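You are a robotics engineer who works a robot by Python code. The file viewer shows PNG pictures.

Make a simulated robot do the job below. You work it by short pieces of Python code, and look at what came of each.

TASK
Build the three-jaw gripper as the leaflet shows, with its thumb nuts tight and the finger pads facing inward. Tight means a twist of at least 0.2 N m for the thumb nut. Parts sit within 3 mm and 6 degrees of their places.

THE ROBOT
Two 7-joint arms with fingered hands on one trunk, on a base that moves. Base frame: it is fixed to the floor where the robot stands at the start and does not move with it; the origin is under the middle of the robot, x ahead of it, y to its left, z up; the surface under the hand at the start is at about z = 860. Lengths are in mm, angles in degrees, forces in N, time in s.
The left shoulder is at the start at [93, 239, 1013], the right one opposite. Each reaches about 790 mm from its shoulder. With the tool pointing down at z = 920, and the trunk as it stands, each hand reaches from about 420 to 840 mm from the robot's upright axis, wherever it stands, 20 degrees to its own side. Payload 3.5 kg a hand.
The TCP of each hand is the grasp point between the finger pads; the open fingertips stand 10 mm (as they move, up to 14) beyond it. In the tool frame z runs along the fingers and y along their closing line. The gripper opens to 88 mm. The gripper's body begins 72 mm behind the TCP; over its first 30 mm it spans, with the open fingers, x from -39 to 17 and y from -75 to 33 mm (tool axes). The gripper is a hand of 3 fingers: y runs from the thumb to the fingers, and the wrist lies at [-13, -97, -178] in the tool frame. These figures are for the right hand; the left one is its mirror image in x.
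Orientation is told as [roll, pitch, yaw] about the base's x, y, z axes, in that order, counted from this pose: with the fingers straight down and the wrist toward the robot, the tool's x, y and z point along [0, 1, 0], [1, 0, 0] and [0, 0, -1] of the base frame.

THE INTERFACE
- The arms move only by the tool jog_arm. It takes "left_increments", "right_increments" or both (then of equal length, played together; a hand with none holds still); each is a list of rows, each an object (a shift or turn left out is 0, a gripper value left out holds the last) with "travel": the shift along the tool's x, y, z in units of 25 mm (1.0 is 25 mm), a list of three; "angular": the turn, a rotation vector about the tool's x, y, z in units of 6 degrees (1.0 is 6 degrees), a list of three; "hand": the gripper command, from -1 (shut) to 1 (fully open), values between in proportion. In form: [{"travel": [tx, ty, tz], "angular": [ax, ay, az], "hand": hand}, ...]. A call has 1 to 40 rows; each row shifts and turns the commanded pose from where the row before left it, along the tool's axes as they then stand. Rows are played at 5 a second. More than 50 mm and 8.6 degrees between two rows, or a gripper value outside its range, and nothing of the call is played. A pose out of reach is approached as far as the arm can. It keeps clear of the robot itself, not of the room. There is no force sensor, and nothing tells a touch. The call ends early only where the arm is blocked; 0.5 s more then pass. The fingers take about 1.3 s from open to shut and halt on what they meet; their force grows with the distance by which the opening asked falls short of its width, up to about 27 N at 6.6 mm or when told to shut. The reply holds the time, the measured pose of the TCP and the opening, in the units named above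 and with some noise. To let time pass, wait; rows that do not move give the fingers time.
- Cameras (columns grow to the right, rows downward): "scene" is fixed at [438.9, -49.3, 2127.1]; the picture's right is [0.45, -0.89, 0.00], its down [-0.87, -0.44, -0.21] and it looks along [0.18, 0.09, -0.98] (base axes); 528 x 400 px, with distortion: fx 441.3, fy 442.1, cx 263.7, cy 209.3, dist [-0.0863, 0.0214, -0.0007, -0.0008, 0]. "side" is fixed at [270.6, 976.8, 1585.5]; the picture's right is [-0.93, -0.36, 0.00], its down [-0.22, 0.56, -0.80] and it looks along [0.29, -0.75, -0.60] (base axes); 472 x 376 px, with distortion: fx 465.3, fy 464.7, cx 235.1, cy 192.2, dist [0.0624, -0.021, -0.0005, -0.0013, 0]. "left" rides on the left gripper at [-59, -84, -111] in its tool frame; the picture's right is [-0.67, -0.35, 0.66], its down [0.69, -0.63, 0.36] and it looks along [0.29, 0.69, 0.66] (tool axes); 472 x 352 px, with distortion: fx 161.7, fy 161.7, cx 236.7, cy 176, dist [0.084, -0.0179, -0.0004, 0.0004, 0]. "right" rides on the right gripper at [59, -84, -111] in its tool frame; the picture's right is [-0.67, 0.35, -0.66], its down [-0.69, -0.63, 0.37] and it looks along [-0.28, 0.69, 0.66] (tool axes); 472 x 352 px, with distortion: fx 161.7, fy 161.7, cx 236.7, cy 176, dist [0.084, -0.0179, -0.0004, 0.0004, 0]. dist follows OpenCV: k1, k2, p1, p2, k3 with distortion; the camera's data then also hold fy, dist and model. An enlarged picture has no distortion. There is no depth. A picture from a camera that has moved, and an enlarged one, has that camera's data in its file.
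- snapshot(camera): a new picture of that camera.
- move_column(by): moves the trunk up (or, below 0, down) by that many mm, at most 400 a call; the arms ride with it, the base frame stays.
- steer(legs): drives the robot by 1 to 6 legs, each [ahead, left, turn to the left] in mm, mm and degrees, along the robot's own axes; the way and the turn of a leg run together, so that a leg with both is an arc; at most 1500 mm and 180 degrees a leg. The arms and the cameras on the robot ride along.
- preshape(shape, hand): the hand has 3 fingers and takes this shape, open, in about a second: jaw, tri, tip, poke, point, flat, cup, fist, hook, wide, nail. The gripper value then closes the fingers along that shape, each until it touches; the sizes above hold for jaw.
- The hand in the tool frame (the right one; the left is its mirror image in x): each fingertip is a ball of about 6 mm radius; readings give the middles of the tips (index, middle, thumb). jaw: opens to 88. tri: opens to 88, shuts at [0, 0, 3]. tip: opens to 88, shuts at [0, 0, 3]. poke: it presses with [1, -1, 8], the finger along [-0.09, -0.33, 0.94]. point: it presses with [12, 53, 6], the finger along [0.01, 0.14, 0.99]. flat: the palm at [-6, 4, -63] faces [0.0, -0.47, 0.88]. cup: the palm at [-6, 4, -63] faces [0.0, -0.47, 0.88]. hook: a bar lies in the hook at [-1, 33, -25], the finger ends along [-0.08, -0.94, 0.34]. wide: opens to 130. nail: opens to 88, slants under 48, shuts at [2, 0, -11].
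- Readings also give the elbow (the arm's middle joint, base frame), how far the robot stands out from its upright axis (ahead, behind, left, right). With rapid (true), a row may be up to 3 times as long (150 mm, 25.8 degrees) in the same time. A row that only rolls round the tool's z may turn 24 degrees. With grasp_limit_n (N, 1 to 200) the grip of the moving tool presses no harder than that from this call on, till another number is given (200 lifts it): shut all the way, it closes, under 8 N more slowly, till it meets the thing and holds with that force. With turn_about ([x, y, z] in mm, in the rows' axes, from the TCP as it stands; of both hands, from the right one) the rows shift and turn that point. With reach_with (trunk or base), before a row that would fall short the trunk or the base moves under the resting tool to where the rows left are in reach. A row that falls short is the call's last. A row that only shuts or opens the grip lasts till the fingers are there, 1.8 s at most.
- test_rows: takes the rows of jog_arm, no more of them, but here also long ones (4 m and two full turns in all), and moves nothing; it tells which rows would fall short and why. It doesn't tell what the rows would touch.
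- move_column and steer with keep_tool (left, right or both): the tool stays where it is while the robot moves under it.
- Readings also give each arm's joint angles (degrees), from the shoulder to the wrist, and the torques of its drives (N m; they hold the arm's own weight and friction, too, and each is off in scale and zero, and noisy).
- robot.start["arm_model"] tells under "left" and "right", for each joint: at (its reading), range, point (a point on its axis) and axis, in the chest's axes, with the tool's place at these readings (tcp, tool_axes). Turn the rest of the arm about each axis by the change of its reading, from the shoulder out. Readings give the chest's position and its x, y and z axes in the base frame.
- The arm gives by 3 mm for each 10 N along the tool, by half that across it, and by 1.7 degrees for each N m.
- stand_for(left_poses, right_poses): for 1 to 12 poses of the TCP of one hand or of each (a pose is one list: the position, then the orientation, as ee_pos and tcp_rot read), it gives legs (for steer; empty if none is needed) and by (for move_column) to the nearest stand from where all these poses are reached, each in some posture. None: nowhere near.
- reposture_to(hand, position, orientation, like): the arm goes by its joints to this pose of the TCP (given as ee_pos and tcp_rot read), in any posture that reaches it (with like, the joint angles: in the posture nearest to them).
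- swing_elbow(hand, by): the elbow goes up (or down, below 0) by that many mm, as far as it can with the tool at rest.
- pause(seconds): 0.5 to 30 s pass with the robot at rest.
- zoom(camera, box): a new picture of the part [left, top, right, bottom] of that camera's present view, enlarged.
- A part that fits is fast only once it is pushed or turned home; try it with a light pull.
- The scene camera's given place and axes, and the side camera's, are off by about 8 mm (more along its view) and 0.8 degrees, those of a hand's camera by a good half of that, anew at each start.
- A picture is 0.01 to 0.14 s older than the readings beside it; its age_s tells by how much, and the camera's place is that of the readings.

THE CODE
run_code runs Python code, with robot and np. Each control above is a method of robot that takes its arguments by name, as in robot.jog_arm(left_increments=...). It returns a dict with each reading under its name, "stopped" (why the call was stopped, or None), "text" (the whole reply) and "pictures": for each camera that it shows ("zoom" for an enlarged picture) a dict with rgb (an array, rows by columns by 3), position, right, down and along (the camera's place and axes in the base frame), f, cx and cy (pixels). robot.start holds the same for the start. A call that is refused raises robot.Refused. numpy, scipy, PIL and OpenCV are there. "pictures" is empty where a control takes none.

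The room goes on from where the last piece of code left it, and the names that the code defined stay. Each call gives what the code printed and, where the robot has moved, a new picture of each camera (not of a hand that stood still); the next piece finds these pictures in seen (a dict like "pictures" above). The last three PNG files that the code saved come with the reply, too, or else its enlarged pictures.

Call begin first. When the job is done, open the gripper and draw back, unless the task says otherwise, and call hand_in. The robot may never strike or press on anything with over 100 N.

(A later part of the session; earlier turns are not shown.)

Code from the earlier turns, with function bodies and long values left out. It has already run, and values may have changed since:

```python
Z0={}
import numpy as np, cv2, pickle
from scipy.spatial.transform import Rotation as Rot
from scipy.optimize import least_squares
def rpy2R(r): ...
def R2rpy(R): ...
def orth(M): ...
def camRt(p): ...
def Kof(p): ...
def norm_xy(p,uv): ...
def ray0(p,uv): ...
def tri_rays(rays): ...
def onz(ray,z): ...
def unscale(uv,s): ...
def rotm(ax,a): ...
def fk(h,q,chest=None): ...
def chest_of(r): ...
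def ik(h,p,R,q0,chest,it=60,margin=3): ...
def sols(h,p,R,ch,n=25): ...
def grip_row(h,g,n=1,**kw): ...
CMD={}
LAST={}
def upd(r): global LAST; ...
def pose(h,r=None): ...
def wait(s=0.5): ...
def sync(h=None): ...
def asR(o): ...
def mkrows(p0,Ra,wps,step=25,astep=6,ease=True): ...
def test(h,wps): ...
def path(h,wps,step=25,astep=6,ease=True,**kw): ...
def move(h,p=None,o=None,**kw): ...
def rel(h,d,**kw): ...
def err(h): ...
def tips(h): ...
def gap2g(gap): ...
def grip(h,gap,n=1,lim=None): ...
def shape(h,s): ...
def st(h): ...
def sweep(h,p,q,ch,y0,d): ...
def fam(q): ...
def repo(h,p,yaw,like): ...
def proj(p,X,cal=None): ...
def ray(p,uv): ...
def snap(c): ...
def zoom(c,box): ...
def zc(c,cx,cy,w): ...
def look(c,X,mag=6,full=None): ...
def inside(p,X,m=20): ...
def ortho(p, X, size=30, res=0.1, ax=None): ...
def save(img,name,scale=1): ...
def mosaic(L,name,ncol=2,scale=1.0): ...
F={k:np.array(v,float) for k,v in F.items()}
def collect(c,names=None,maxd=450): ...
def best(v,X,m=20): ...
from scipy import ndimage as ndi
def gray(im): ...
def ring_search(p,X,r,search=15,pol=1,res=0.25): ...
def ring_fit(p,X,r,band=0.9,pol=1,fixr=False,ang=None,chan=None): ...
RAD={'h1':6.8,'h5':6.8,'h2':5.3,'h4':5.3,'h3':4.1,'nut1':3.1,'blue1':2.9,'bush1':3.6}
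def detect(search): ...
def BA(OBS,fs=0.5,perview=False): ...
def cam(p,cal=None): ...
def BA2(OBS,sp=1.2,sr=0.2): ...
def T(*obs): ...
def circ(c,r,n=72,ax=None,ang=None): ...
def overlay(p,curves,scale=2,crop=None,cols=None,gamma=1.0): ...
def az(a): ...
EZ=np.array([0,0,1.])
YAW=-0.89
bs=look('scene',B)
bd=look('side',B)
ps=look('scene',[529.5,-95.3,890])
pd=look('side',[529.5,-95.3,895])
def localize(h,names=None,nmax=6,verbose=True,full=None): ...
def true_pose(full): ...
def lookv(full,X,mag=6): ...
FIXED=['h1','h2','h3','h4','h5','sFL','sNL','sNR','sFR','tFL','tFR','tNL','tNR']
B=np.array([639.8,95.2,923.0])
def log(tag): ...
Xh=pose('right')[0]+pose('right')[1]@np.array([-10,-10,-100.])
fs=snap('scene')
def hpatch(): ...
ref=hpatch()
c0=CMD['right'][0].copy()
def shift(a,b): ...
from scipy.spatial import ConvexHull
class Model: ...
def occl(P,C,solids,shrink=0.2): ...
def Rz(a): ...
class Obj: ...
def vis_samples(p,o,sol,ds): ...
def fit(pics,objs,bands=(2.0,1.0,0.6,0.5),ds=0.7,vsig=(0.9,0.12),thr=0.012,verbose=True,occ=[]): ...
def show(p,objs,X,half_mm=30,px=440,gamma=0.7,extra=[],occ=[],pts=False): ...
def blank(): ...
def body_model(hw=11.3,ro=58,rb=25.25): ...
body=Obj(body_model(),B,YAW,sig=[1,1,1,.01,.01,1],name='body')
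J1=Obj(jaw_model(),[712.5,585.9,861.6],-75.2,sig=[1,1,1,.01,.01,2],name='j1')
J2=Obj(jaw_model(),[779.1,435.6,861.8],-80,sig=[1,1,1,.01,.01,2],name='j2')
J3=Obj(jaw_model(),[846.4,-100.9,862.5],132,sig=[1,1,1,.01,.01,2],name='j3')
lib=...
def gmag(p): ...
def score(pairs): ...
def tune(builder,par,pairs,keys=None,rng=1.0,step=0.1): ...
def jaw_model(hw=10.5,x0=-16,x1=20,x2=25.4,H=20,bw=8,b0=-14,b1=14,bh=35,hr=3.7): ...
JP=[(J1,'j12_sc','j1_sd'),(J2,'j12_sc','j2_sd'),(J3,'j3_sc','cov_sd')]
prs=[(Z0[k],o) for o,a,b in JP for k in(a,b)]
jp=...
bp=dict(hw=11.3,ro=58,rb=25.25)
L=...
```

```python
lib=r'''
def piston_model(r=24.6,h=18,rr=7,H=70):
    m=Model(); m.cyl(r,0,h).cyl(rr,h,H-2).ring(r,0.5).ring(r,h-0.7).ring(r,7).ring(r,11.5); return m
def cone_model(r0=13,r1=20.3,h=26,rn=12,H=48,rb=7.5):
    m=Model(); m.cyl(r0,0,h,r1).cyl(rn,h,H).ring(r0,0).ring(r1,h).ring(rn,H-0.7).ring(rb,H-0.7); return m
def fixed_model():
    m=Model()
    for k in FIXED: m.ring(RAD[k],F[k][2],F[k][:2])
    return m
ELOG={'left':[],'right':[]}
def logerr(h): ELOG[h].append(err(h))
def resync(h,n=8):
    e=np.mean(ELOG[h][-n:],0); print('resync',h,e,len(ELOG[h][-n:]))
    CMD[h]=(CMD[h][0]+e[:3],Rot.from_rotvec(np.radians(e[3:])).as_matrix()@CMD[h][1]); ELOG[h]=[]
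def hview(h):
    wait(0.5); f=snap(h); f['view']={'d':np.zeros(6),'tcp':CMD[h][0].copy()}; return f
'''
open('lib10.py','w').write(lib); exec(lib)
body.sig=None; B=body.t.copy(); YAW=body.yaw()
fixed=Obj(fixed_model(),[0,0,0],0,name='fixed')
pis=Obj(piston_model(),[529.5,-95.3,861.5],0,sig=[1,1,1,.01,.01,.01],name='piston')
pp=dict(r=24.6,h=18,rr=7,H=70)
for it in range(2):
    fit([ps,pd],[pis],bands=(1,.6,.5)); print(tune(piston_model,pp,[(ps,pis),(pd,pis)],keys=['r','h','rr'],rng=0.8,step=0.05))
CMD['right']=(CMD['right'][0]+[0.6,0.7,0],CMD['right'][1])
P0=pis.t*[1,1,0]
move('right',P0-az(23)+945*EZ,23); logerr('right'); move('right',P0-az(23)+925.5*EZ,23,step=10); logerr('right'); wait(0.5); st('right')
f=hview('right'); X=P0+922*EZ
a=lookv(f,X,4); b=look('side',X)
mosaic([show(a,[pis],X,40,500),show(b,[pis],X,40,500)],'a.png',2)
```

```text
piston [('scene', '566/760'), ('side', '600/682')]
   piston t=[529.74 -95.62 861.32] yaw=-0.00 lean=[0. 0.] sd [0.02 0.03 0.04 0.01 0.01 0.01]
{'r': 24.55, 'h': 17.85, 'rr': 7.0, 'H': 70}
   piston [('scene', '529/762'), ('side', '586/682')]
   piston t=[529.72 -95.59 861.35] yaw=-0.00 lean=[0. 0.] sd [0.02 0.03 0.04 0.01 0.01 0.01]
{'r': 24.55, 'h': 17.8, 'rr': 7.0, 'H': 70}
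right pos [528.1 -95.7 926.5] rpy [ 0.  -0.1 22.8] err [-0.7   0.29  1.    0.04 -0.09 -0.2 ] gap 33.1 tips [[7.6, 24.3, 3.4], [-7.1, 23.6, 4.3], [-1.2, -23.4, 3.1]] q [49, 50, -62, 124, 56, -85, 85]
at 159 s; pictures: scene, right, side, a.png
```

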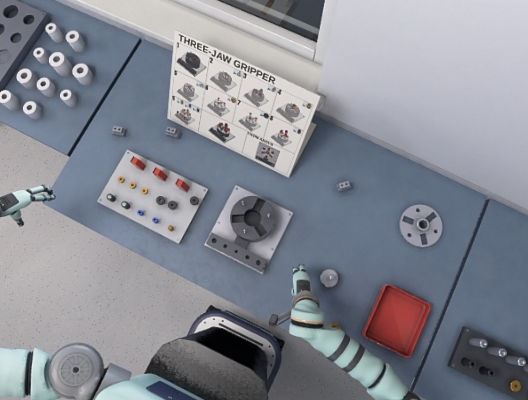

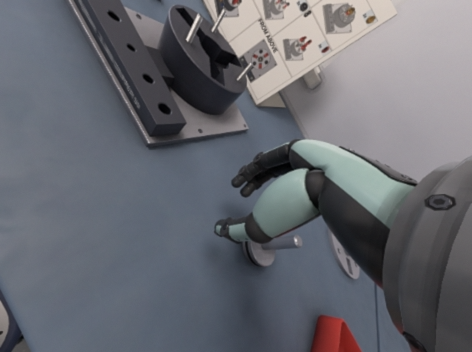

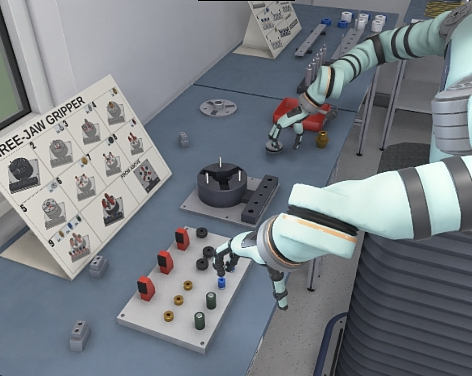

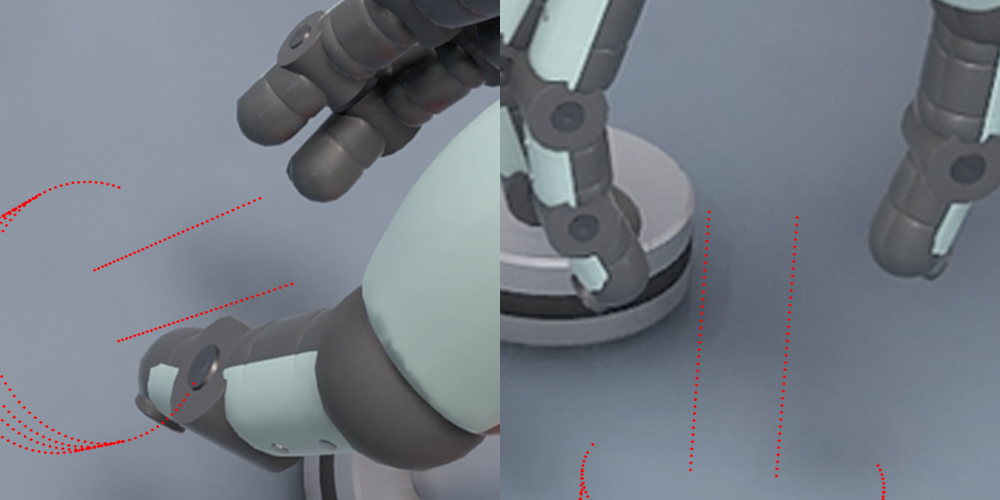

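```python
move('right',[500,-110,1010],23); logerr('right')
fs=snap('scene'); X=onz(ray(fs,(329,278)),885); print(X)
ps=look('scene',X); pd=look('side',X); f=hview('right'); a=lookv(f,X,3)
Xc,s=ring_search(ps,[X[0],X[1],879],24.5,12,pol=-1); print(Xc,s)
pis.t=np.array([Xc[0],Xc[1],861.4]); fit([ps,pd],[pis])
d=cv2.absdiff(fs['rgb'],robot.start['pictures']['scene']['rgb'])
mosaic([show(ps,[pis],pis.t+30*EZ,50,400),show(pd,[pis],pis.t+30*EZ,50,400),show(a,[pis],pis.t+30*EZ,50,400),np.clip(d.astype(int)*3,0,255).astype(np.uint8)],'a.png',4)
```

```text
[ 583.   -170.59  885.  ]
[ 584.   -171.59  879.  ] 0.8872441053390503
   piston [('scene', '498/759'), ('side', '550/677')]
   piston t=[ 584.61 -172.21  861.18] yaw=-0.00 lean=[0.01 0.  ] sd [0.02 0.03 0.04 0.01 0.01 0.01]
at 161 s; pictures: scene, right, side
```

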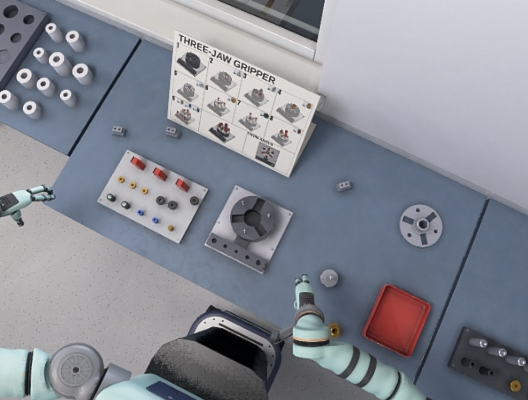

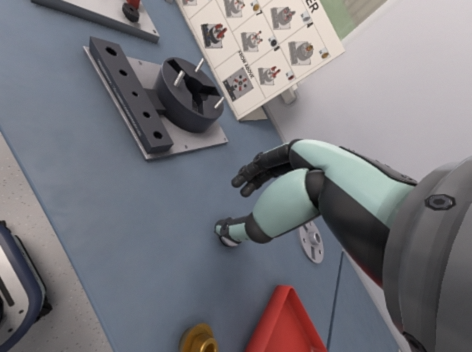

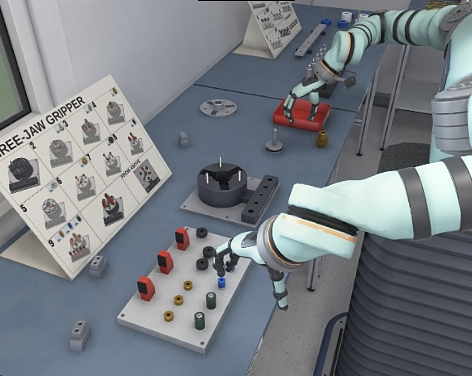

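```python
P0=pis.t*[1,1,0]
path('right',[(P0-az(23)+1000*EZ,23),(P0-az(23)+950*EZ,23)]); logerr('right')
X=P0+915*EZ; b=look('side',X); t0=pis.t.copy(); fit([b],[pis],bands=(1,.6)); 
if np.linalg.norm(pis.t-t0)<1.5:
    move('right',P0-az(23)+925.5*EZ,23,step=10); logerr('right')
f=hview('right'); st('right')
a=lookv(f,X,4); b=look('side',X)
mosaic([show(a,[pis],X,40,500),show(b,[pis],X,40,500)],'a.png',2)
```

```text
piston [('side', '558/677')]
   piston t=[ 584.39 -171.47  861.67] yaw=-0.00 lean=[0.01 0.  ] sd [0.21 0.75 0.48 0.01 0.01 0.01]
right pos [ 581.7 -173.   926.8] rpy [-0.  -0.1 22.9] err [-1.99 -0.4   1.3   0.04 -0.09 -0.1 ] gap 33.1 tips [[7.6, 24.3, 3.4], [-7.1, 23.6, 4.3], [-1.2, -23.4, 3.1]] q [45, 59, -55, 115, 61, -70, 64]
at 165 s; pictures: scene, right, side, a.png
```

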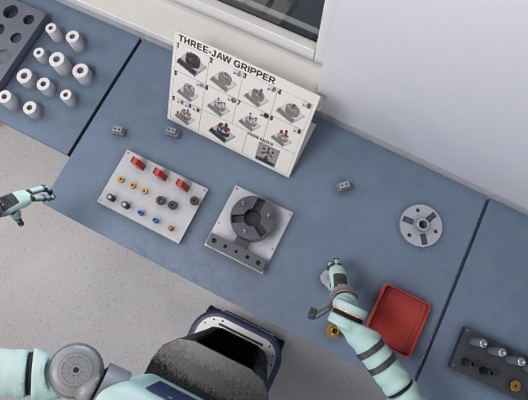

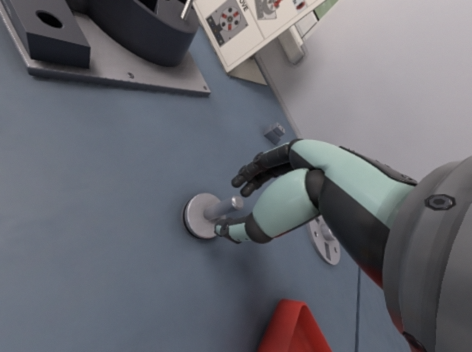

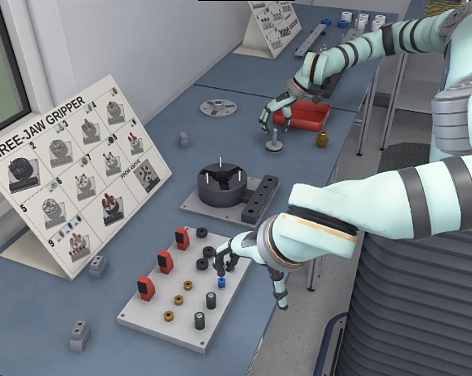

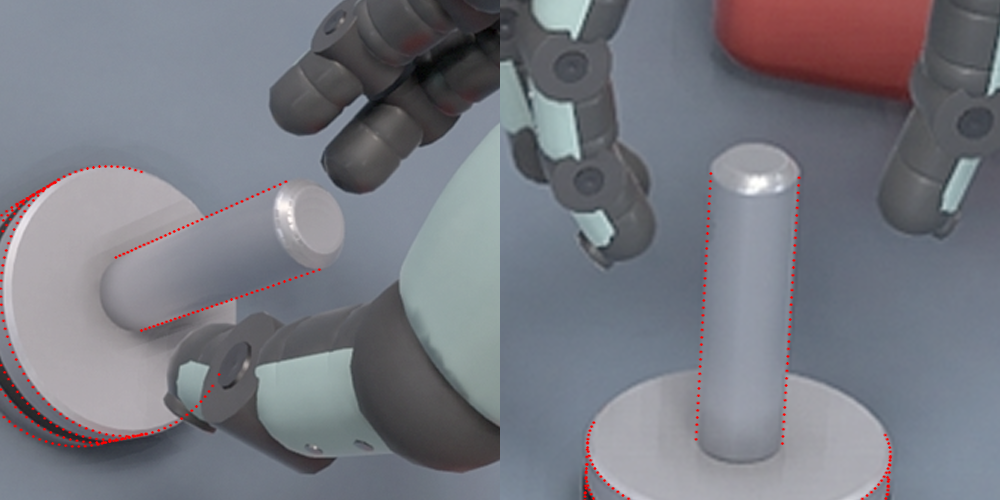

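```python
rel('right',0.7*az(23))
grip('right',0,lim=6); wait(0.5); st('right')
grip('right',0,n=2,lim=18); wait(0.5); st('right')
rel('right',[0,0,25],step=8); wait(0.5); st('right')
def inhand(h,o): 
    p,R=CMD[h]; o.hp=R.T@(o.t-p); o.hR=R.T@o.R; o.h=h
def follow(o):
    p,R=CMD[o.h]; o.t=p+R@o.hp; o.R=R@o.hR
pis.t=pis.t+[0,0,25]; pis.sig=[2,2,2,2,2,.01]
X=pis.t+35*EZ; f=hview('right'); a=lookv(f,X,4); b=look('side',X); 
fit([a,b],[pis],bands=(3,2,1,.6,.5)); inhand('right',pis); print(pis.hp)
mosaic([show(a,[pis],X,45,500),show(b,[pis],X,45,500)],'a.png',2)
```

```text
right pos [ 583.  -171.8  925.7] rpy [-0.  -0.1 22.9] err [-1.33  0.52  0.2   0.04 -0.09 -0.1 ] gap 3.8 tips [[7.0, 10.5, 4.1], [-7.9, 10.0, 3.9], [0.3, -10.0, 3.0]] q [45, 58, -55, 114, 61, -70, 64]
right pos [ 583.2 -171.9  925.4] rpy [-0.  -0.1 22.9] err [-1.13  0.42 -0.1   0.04 -0.09 -0.1 ] gap 4.2 tips [[8.7, 7.6, 2.4], [-7.1, 8.8, 3.9], [-0.3, -9.7, 3.2]] q [45, 58, -55, 114, 61, -70, 64]
right pos [ 584.  -171.7  951.6] rpy [-0.  -0.1 22.9] err [-0.33  0.62  1.1   0.04 -0.09 -0.1 ] gap 2.9 tips [[8.7, 7.6, 2.4], [-5.8, 9.4, 4.1], [1.2, -9.1, 3.8]] q [48, 60, -54, 116, 65, -72, 65]
   piston [('right', '204/646'), ('side', '429/673')]
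   piston t=[ 582.31 -168.69  885.16] yaw=0.08 lean=[ 3.42 -2.74] sd [0.21 0.72 0.44 0.18 0.11 0.01]
   view d [-0.69  0.95 -0.9   0.04  0.01 -0.  ]
[ 4.13 -0.44 65.34]
at 171 s; pictures: scene, right, side, a.png
```

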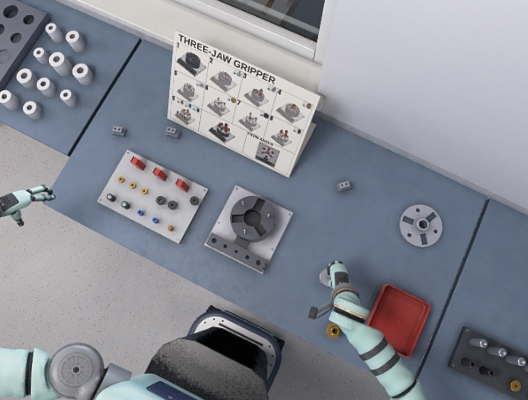

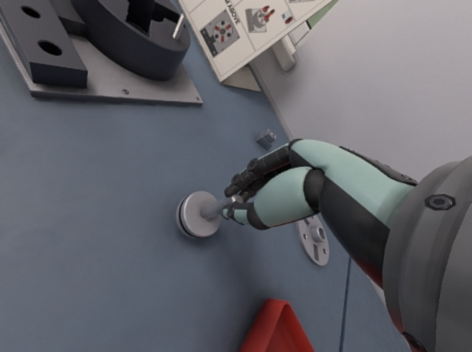

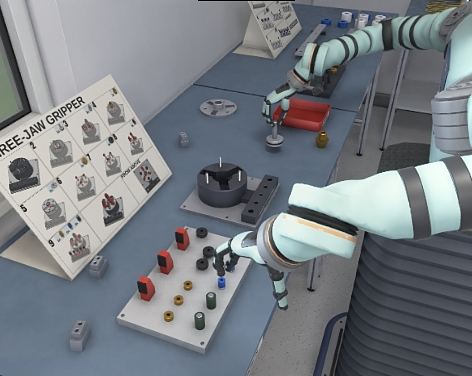

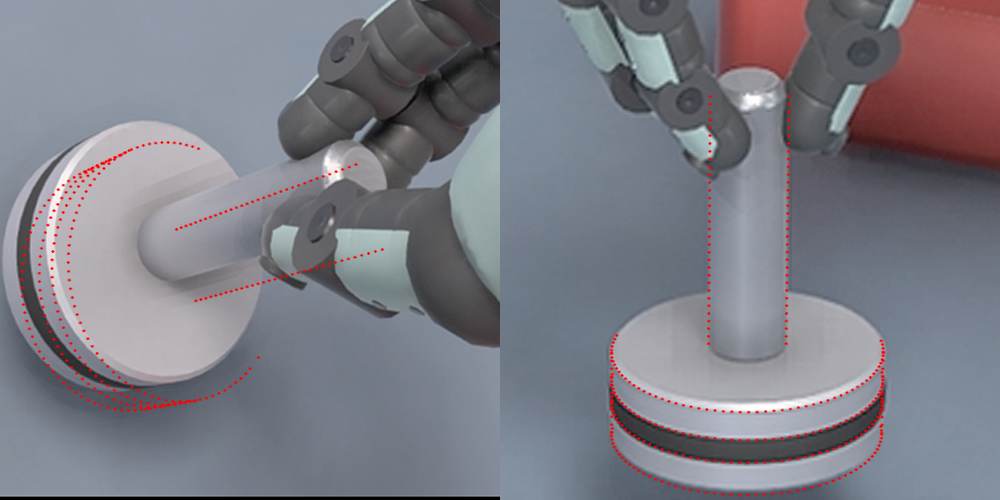

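```python
lib=r'''
def unshow(p,X,half_mm,px,uv):
    C=cam(p)[1]; X=np.array(X,float); sc=p['f']/((X-C)@cam(p)[0][:,2]); k=px/(2*half_mm*sc); c=proj(p,X)
    return ray(p,(np.array(uv,float)-px/2)/k+c)
def align(a,b):
    a=np.array(a,float)/np.linalg.norm(a); b=np.array(b,float)/np.linalg.norm(b); v=np.cross(a,b); s=np.linalg.norm(v)
    return np.eye(3) if s<1e-9 else Rot.from_rotvec(v/s*np.arctan2(s,a@b)).as_matrix()
'''
open('lib11.py','w').write(lib); exec(lib)
top,e1=tri_rays([unshow(a,X,45,500,(356,170)),unshow(b,X,45,500,(252,82))]); bot,e2=tri_rays([unshow(a,X,45,500,(168,243)),unshow(b,X,45,500,(248,342))])
print(top,e1,bot,e2)
pis.R=align(EZ,top-bot); pis.t=bot-18*pis.R[:,2]; a['view']['d'][:]=0
c=look('scene',X)
fit([a,b,c],[pis],bands=(2,1,.6,.5)); inhand('right',pis); print(pis.hp, 'rod at tips',pis.hp+pis.hR[:,2]*62)
mosaic([show(p,[pis],X,45,450) for p in(a,b,c)],'a.png',3)
```

```text
[ 583.46 -165.33  957.7 ] [1.08, 1.08] [ 580.95 -164.    906.73] [0.9, 0.9]
   piston [('right', '524/647'), ('side', '471/670'), ('scene', '390/757')]
   piston t=[ 581.24 -165.53  887.05] yaw=0.11 lean=[ 3.68 -2.82] sd [0.04 0.04 0.06 0.11 0.09 0.01]
   view d [ 0.57 -1.19  0.02 -0.08  0.09  0.01]
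[ 7.46 -0.19 63.45] rod at tips [3.1  2.28 1.65]
at 171 s; pictures: a.png
```

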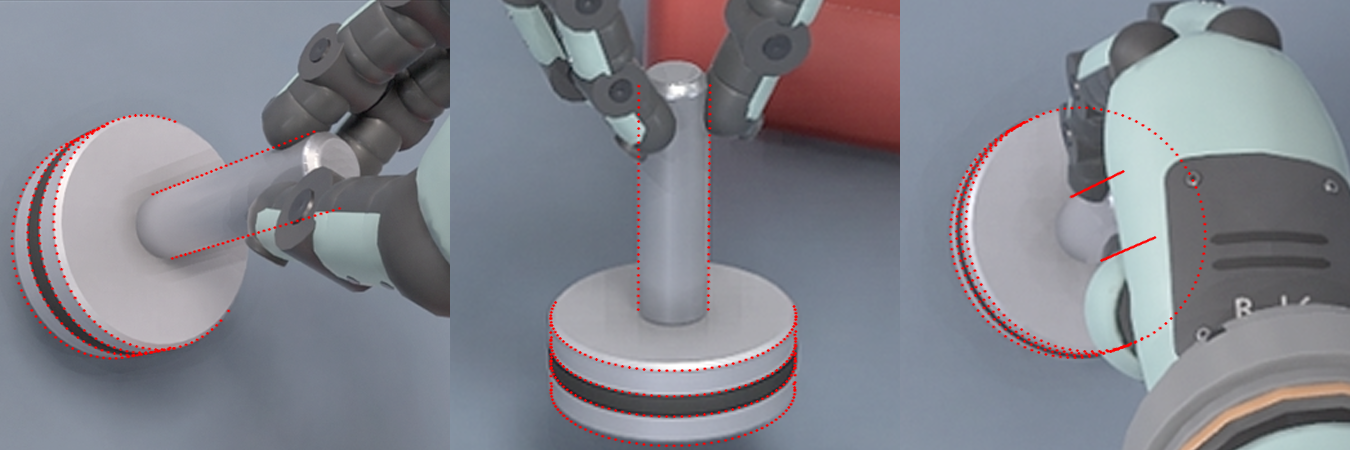

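```python
lib=r'''
def tcp_for(o,t,yaw=None,hyaw=None):
    # TCP pose that puts held object o upright at t. yaw: object's yaw; hyaw: keep hand yaw (round parts)
    if yaw is not None: R=Rz(yaw)@o.hR.T
    else:
        R=CMD[o.h][1] if hyaw is None else asR(hyaw)
        R=align(R@o.hR[:,2],EZ)@R
    return np.array(t,float)-R@o.hp,R
def carry(o,ts,yaw=None,hyaw=None,**kw):
    ts=np.array(ts,float).reshape(-1,3)
    r=path(o.h,[tcp_for(o,t,yaw,hyaw) for t in ts],**kw); follow(o); return r
def measure(o,others=[],X=None,half=40,mag=6,bands=(2,1,.6,.5),sig=None,cams=('side','scene'),fx=True,px=440,name='a.png',occ=[],verbose=True,gamma=0.7):
    global PICS
    h=o.h; X=o.w([0,0,getattr(o,'zc',10)]) if X is None else np.array(X,float)
    f=hview(h); P=[lookv(f,X,mag)]+[look(c,X) for c in cams]; extra=[]
    if fx:
        for k in sorted(FIXED,key=lambda k:np.linalg.norm(F[k]-f['position'])):
            if len(extra)<3 and inside(f,F[k],14) and np.linalg.norm(F[k]-f['position'])<260 and not any(inside(z,F[k],30) for z in extra+P[:1]): extra.append(lookv(f,F[k],4))
    if sig is not None: o.sig=sig
    fit(P+extra,[o]+others+([fixed] if fx else []),bands=bands,occ=occ,verbose=verbose); inhand(h,o); PICS=P; o.X=X
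    mosaic([show(p,[o]+others,X,half,px,occ=occ,gamma=gamma) for p in P],name,len(P))
    return P
'''
open('lib12.py','w').write(lib); exec(lib)
pis.zc=20
carry(pis,[[pis.t[0],pis.t[1],975],[B[0],B[1],975]],step=20); st('right')
carry(pis,[B[0],B[1],958],step=10)
measure(pis,[body],half=45,mag=4,sig=[2,2,2,2,2,.01]); print(pis.hp,pis.t-B)
```

```text
right pos [ 638.1   91.2 1038. ] rpy [-4.  -2.3 23. ] err [-0.52 -0.2  -0.77  0.04  0.   -0.08] gap 0.0 tips [[6.8, 1.4, 2.4], [-7.7, -5.6, -1.1], [-0.3, 8.8, -1.1]] q [80, 18, -62, 84, 69, -94, 83]
   piston [('right', '95/648'), ('side', '43/676'), ('scene', '107/759')]
   body [('right', '360/365'), ('side', '507/584'), ('scene', '283/668')]
   fixed [('right', '24/24'), ('side', '30/64'), ('scene', '107/179'), ('right', '94/130'), ('right', '110/144'), ('right', '63/96')]
   piston t=[639.65  95.84 958.89] yaw=0.03 lean=[ 0.68 -1.39] sd [0.12 0.08 0.12 0.13 0.18 0.01]
   view d [-0.32 -0.32  0.71 -0.09 -0.12  0.01]
[ 8.1   0.17 62.53] [ 0.03  0.78 35.64]
at 180 s; pictures: scene, right, side, a.png
```

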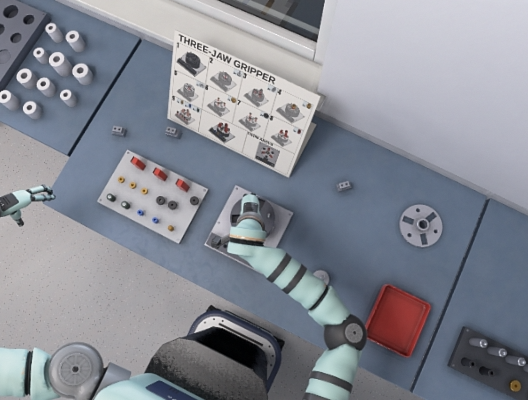

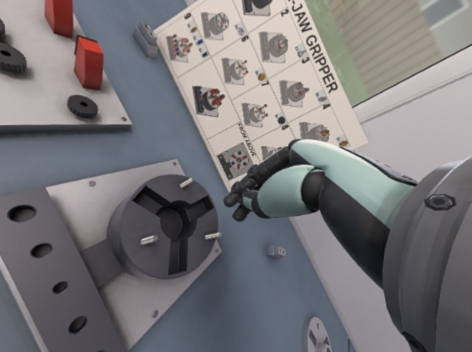

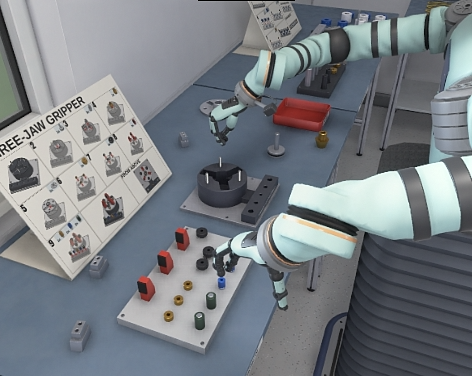

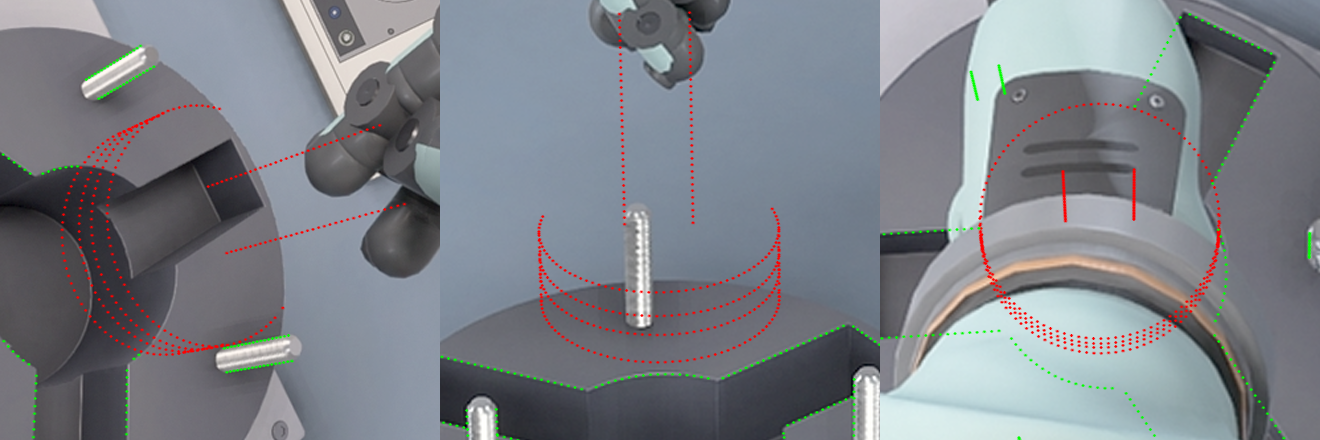

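```python
grip('right',36); shape('right','jaw'); grip('right',36)
move('right',[500,-60,1030],23)
fs=snap('scene'); X=onz(ray(fs,(323,278)),879); print(X)
ps=look('scene',X); pd=look('side',X)
Xc,s=ring_search(ps,[X[0],X[1],879],24.5,15,pol=-1); print(Xc,s)
pis.t=np.array([Xc[0],Xc[1],861.4]); pis.R=np.eye(3); pis.sig=[1,1,1,.01,.01,.01]; fit([ps,pd],[pis])
d=cv2.absdiff(fs['rgb'],robot.start['pictures']['scene']['rgb'])
mosaic([show(ps,[pis],pis.t+30*EZ,50,400),show(pd,[pis],pis.t+30*EZ,50,400),np.clip(d.astype(int)*3,0,255).astype(np.uint8)],'a.png',3)
```

```text
[ 576.41 -155.86  879.  ]
[ 570.91 -149.61  879.  ] 0.8917382955551147
   piston [('scene', '498/762'), ('side', '517/680')]
   piston t=[ 571.4  -150.14  861.17] yaw=-0.00 lean=[-0.  0.] sd [0.02 0.03 0.04 0.01 0.01 0.01]
at 186 s; pictures: scene, right, side, a.png
```

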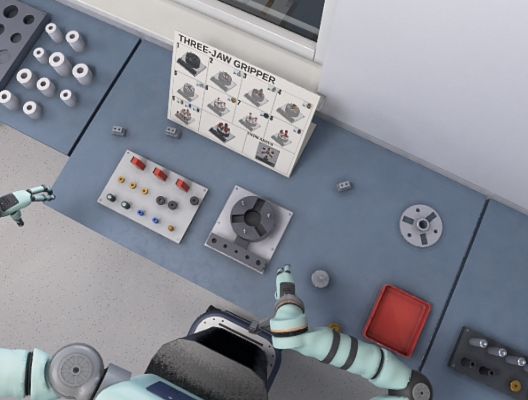

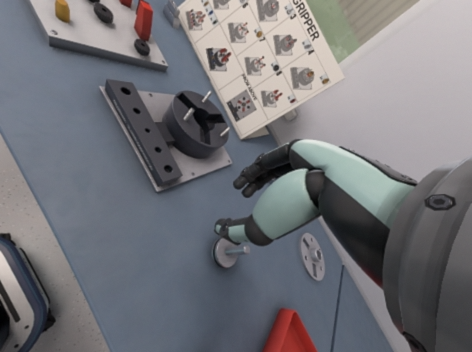

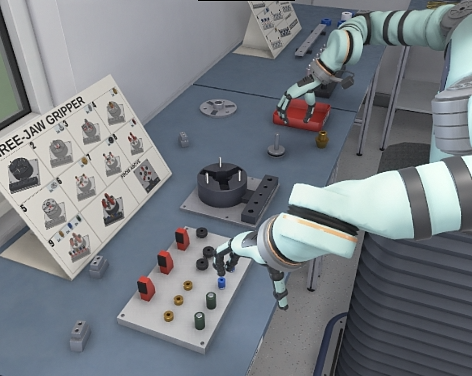

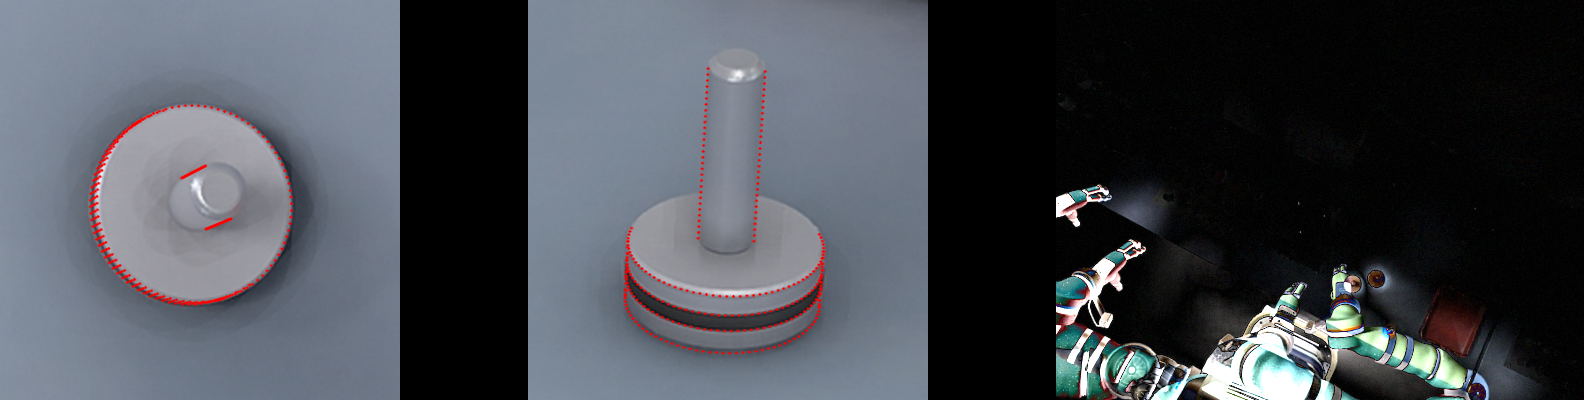

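```python
lib=r'''
def tipcurves(h,p):
    t,R=CMD[h]; C=cam(p)[1]; out=[]
    for q in tips(h):
        c=t+R@q; out.append(circ(c,6,24,ax=c-C))
    return out
def peek(h,objs,X,half=30,px=440,mag=6,cams=('side',),tipc=True,gamma=0.7):
    f=hview(h); P=[lookv(f,X,mag)]+[look(c,X) for c in cams]
    return [show(p,objs,X,half,px,extra=tipcurves(h,p) if tipc else [],gamma=gamma) for p in P]
'''
open('lib13.py','w').write(lib); exec(lib)
P0=pis.t*[1,1,0]; y=23; R=asR(y); off=R@np.array([-2,1,0.])
path('right',[(P0-off+1000*EZ,y),(P0-off+945*EZ,y)]); logerr('right')
move('right',P0-off+922*EZ,y,step=10); logerr('right'); X=P0+919*EZ
L=peek('right',[pis],X,30,400); st('right')
grip('right',16); wait(0.5); L+=peek('right',[pis],X,30,400); st('right')
grip('right',0,lim=5); wait(0.5); L+=peek('right',[pis],X,30,400); st('right')
mosaic(L[0::2]+L[1::2],'a.png',3)
```

```text
right pos [ 568.7 -149.7  922.3] rpy [-0.3 -0.1 23.2] err [-1.   -1.01  0.3  -0.24 -0.21  0.2 ] gap 37.2 tips [[4.8, 24.1, 2.2], [-8.6, 23.8, 3.1], [0.0, -23.9, 2.2]] q [46, 56, -56, 117, 58, -74, 69]
right pos [ 568.7 -149.7  922.3] rpy [-0.3 -0.1 23.2] err [-1.   -1.01  0.3  -0.24 -0.21  0.2 ] gap 16.3 tips [[4.5, 13.7, 2.7], [-9.2, 13.2, 2.6], [-0.9, -14.6, 3.0]] q [46, 56, -56, 117, 58, -74, 69]
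right pos [ 568.7 -149.6  922.4] rpy [-0.3 -0.2 23.2] err [-1.   -0.91  0.4  -0.2  -0.3   0.2 ] gap 5.3 tips [[5.2, 8.4, 3.8], [-9.3, 11.2, 2.8], [-0.1, -10.4, 3.1]] q [46, 56, -56, 117, 58, -74, 69]
at 195 s; pictures: scene, right, side, a.png
```

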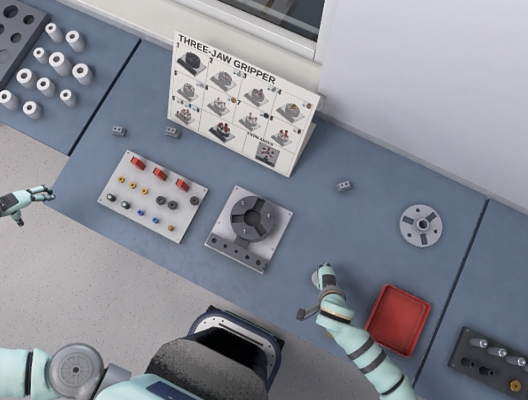

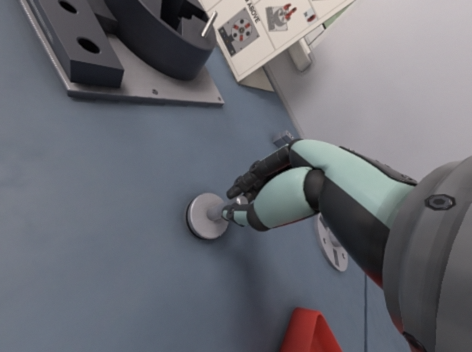

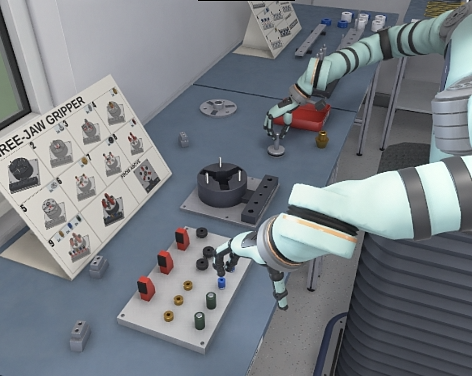

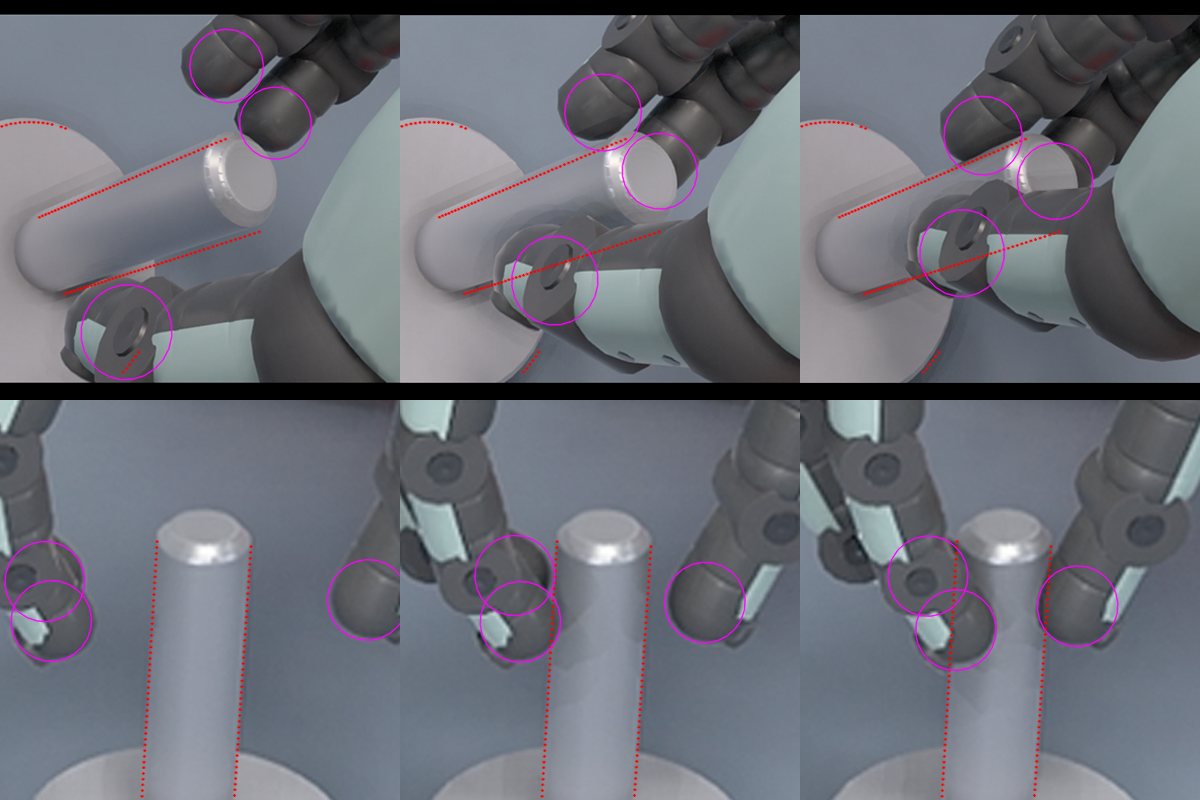

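```python
inhand('right',pis); pis.zc=35
def mq(o,**kw):
    measure(o,verbose=False,**kw); print('t %.1f'%LAST['time_s'],'hp',o.hp,'lean',o.tilt(),'z %.1f'%o.t[2],'gap',LAST[o.h+'_finger_gap'],LAST[o.h+'_fingertips'])
rel('right',[0,0,5],step=3); follow(pis)
for k in range(4):
    mq(pis,half=45,mag=4,sig=[2,2,2,3,3,.01],fx=False); wait(3)
```

```text
t 196.7 hp [-1.73  0.92 61.62] lean [0.4  0.56] z 865.4 gap 5.2 [[5.2, 8.4, 3.8], [-9.3, 11.2, 2.8], [-0.1, -10.4, 3.1]]
t 200.2 hp [-1.87 -1.26 61.43] lean [2.37 0.77] z 865.6 gap 6.8 [[5.0, 9.3, 3.1], [-9.3, 11.2, 2.8], [0.0, -10.0, 2.4]]
t 203.7 hp [-1.96 -1.27 61.48] lean [2.42 1.24] z 865.5 gap 6.8 [[5.0, 9.3, 3.1], [-9.3, 11.2, 2.8], [0.0, -10.0, 2.4]]
t 207.2 hp [-1.89 -1.33 61.33] lean [2.4  1.27] z 865.7 gap 6.8 [[5.0, 9.3, 3.1], [-9.3, 11.2, 2.8], [0.0, -10.0, 2.4]]
at 210 s; pictures: scene, right, side, a.png
```

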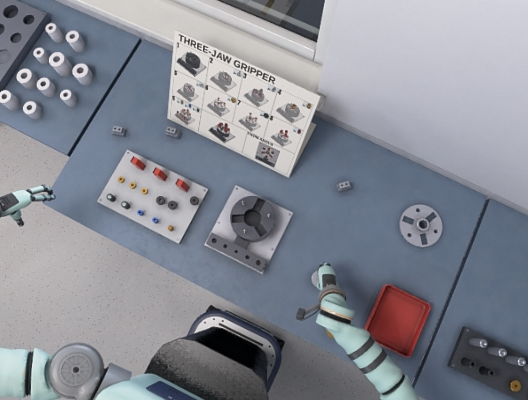

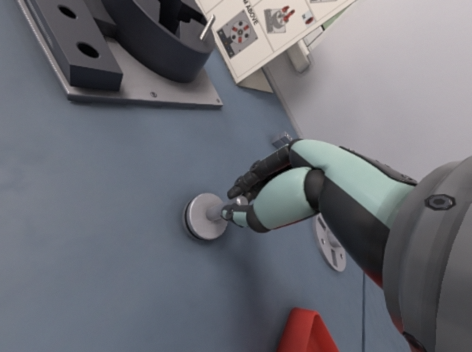

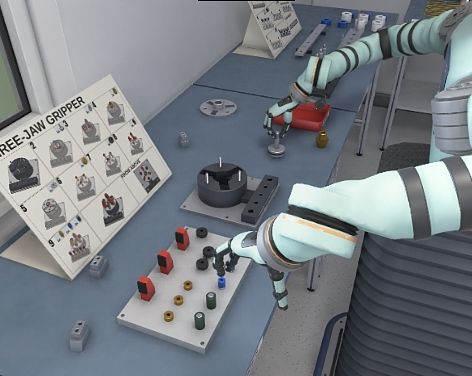

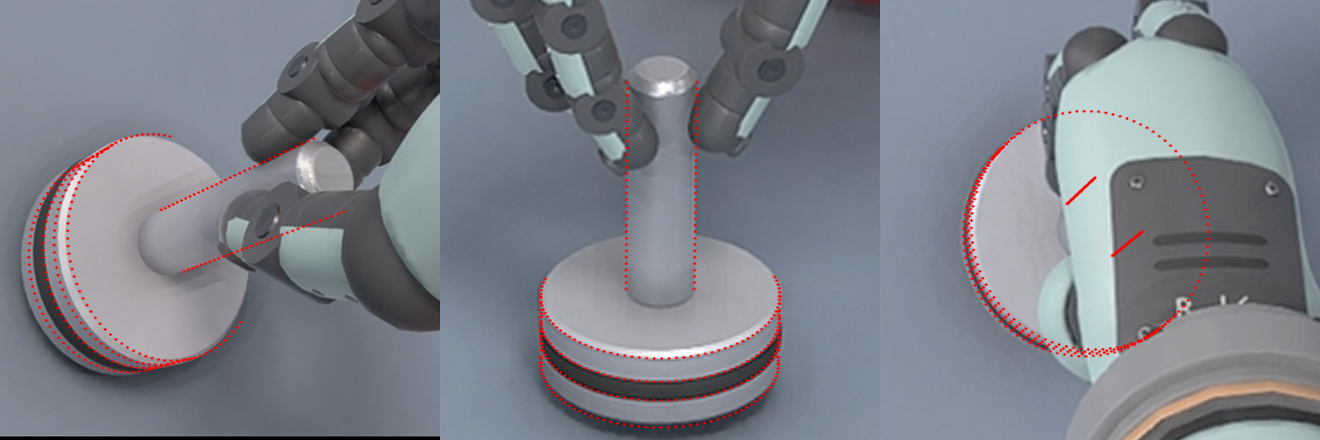

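```python
src=open('lib8.py').read()
src=src.replace("thr=0.012,verbose=True,occ=[]):","thr=0.012,verbose=True,occ=[],coarse=0):")
src=src.replace("    for band in bands:\n","    for bi,band in enumerate(bands):\n")
src=src.replace("                V=0\n","                if coarse and bi==0 and (o.sig is not None or p.get('view') is not None) and len(P)>40: uv=uv+coarse_shift(p,uv,nv,(coarse if o.sig is not None else 2.5)*sc.mean())\n                V=0\n")
src+=r'''
def coarse_shift(p,uv,nv,rad):
    if '_GX' not in p:
        L=cv2.GaussianBlur(p['_L'],(0,0),0.8); gx=cv2.Sobel(L,cv2.CV_32F,1,0)/8; gy=cv2.Sobel(L,cv2.CV_32F,0,1)/8
        m=np.sqrt((gx**2+gy**2).sum(2))+0.03
        p['_GX']=[(gx*gx).sum(2)/m**2,(gx*gy).sum(2)/m**2,(gy*gy).sum(2)/m**2]
    st_=max(1,int(rad/16)); k=np.arange(-int(rad/st_),int(rad/st_)+1)*st_; dx,dy=[a.ravel() for a in np.meshgrid(k,k)]; h,w=p['rgb'].shape[:2]
    U=np.clip(np.round(uv[:,0])[None].astype(int)+dx[:,None],0,w-1); V=np.clip(np.round(uv[:,1])[None].astype(int)+dy[:,None],0,h-1)
    a,b,c=[g[V,U] for g in p['_GX']]; q=a*nv[:,0]**2+2*b*nv[:,0]*nv[:,1]+c*nv[:,1]**2
    s=(q-0.5*(a+c)*0.8).mean(1)*np.exp(-0.15*(dx**2+dy**2)/rad**2); j=s.argmax()
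    return np.array([dx[j],dy[j]],float)
'''
open('lib8.py','w').write(src); exec(src)
s12=open('lib12.py').read().replace("bands=(2,1,.6,.5),sig=None","bands=(1.2,1,.6,.5),coarse=4,sig=None").replace("bands=bands,occ=occ","bands=bands,coarse=coarse,occ=occ"); open('lib12.py','w').write(s12); exec(s12)
mq(pis,half=45,mag=4,fx=False)
rel('right',[0,0,3]); rel('right',[10,60,0],step=15); follow(pis); mq(pis,half=45,mag=4,fx=False)
rel('right',[-10,-30,0],step=15); follow(pis); measure(pis,half=45,mag=4,fx=True); print(pis.hp); st('right')
```

```text
t 210.8 hp [-0.93  0.19 61.11] lean [0.76 0.14] z 865.9 gap 8.3 [[5.0, 9.3, 3.1], [-9.6, 10.0, 3.3], [1.4, -9.8, 2.5]]
t 213.6 hp [-0.78  0.53 60.94] lean [ 0.67 -0.77] z 869.1 gap 8.0 [[4.7, 8.0, 2.4], [-9.6, 10.0, 3.3], [-0.3, -9.5, 2.0]]
   piston [('right', '530/646'), ('side', '431/677'), ('scene', '251/761')]
   fixed [('scene', '32/32'), ('right', '111/144'), ('right', '53/73')]
   piston t=[ 570.7  -119.36  868.44] yaw=0.01 lean=[ 0.52 -0.51] sd [0.04 0.04 0.06 0.1  0.09 0.01]
   view d [ 1.14 -0.17 -0.18  0.02 -0.1   0.12]
[-1.01  0.66 61.56]
right pos [ 570.  -119.2  928.1] rpy [-0.3 -0.1 23.2] err [ 0.3  -0.51 -1.9  -0.24 -0.21  0.2 ] gap 8.0 tips [[4.7, 8.0, 2.4], [-9.6, 10.0, 3.3], [1.0, -9.9, 1.6]] q [48, 51, -57, 116, 59, -79, 73]
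at 215 s; pictures: scene, right, side, a.png
```

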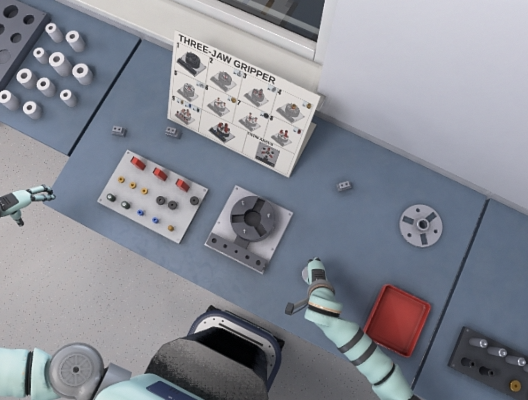

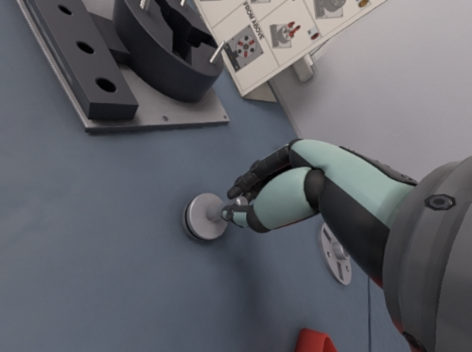

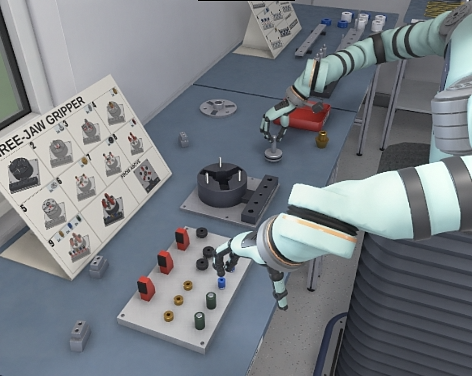

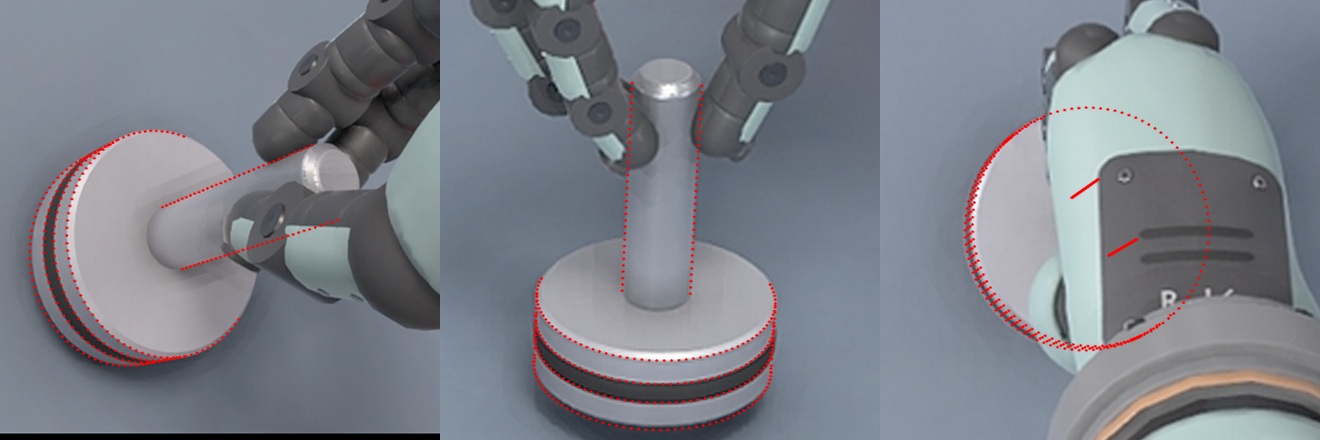

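```python
def holding(h,gmin=2):
    g=LAST[h+'_finger_gap']; T=tips(h)
    if g<gmin and T[0,1]-T[2,1]<12+gmin: raise RuntimeError('lost it: gap %s %s'%(g,T))
carry(pis,[[630,-50,870],[630,-50,963]],step=15); holding('right')
carry(pis,[B[0],B[1],963],step=15); holding('right')
carry(pis,[B[0],B[1],950],step=8); holding('right')
measure(pis,[body],half=45,mag=4); print(pis.hp,pis.t-B)
```

```text
piston [('right', '530/646'), ('side', '519/677'), ('scene', '78/757')]
   body [('right', '310/320'), ('side', '424/496'), ('scene', '283/670')]
   fixed [('right', '17/17'), ('side', '32/46'), ('scene', '114/175'), ('right', '98/136'), ('right', '55/88')]
   piston t=[639.63  95.84 949.58] yaw=0.01 lean=[ 0.29 -0.65] sd [0.05 0.05 0.07 0.1  0.1  0.01]
   view d [-0.42  0.46 -0.   -0.12 -0.05  0.05]
[-0.29  0.97 61.97] [ 0.01  0.78 26.33]
at 224 s; pictures: scene, right, side, a.png
```

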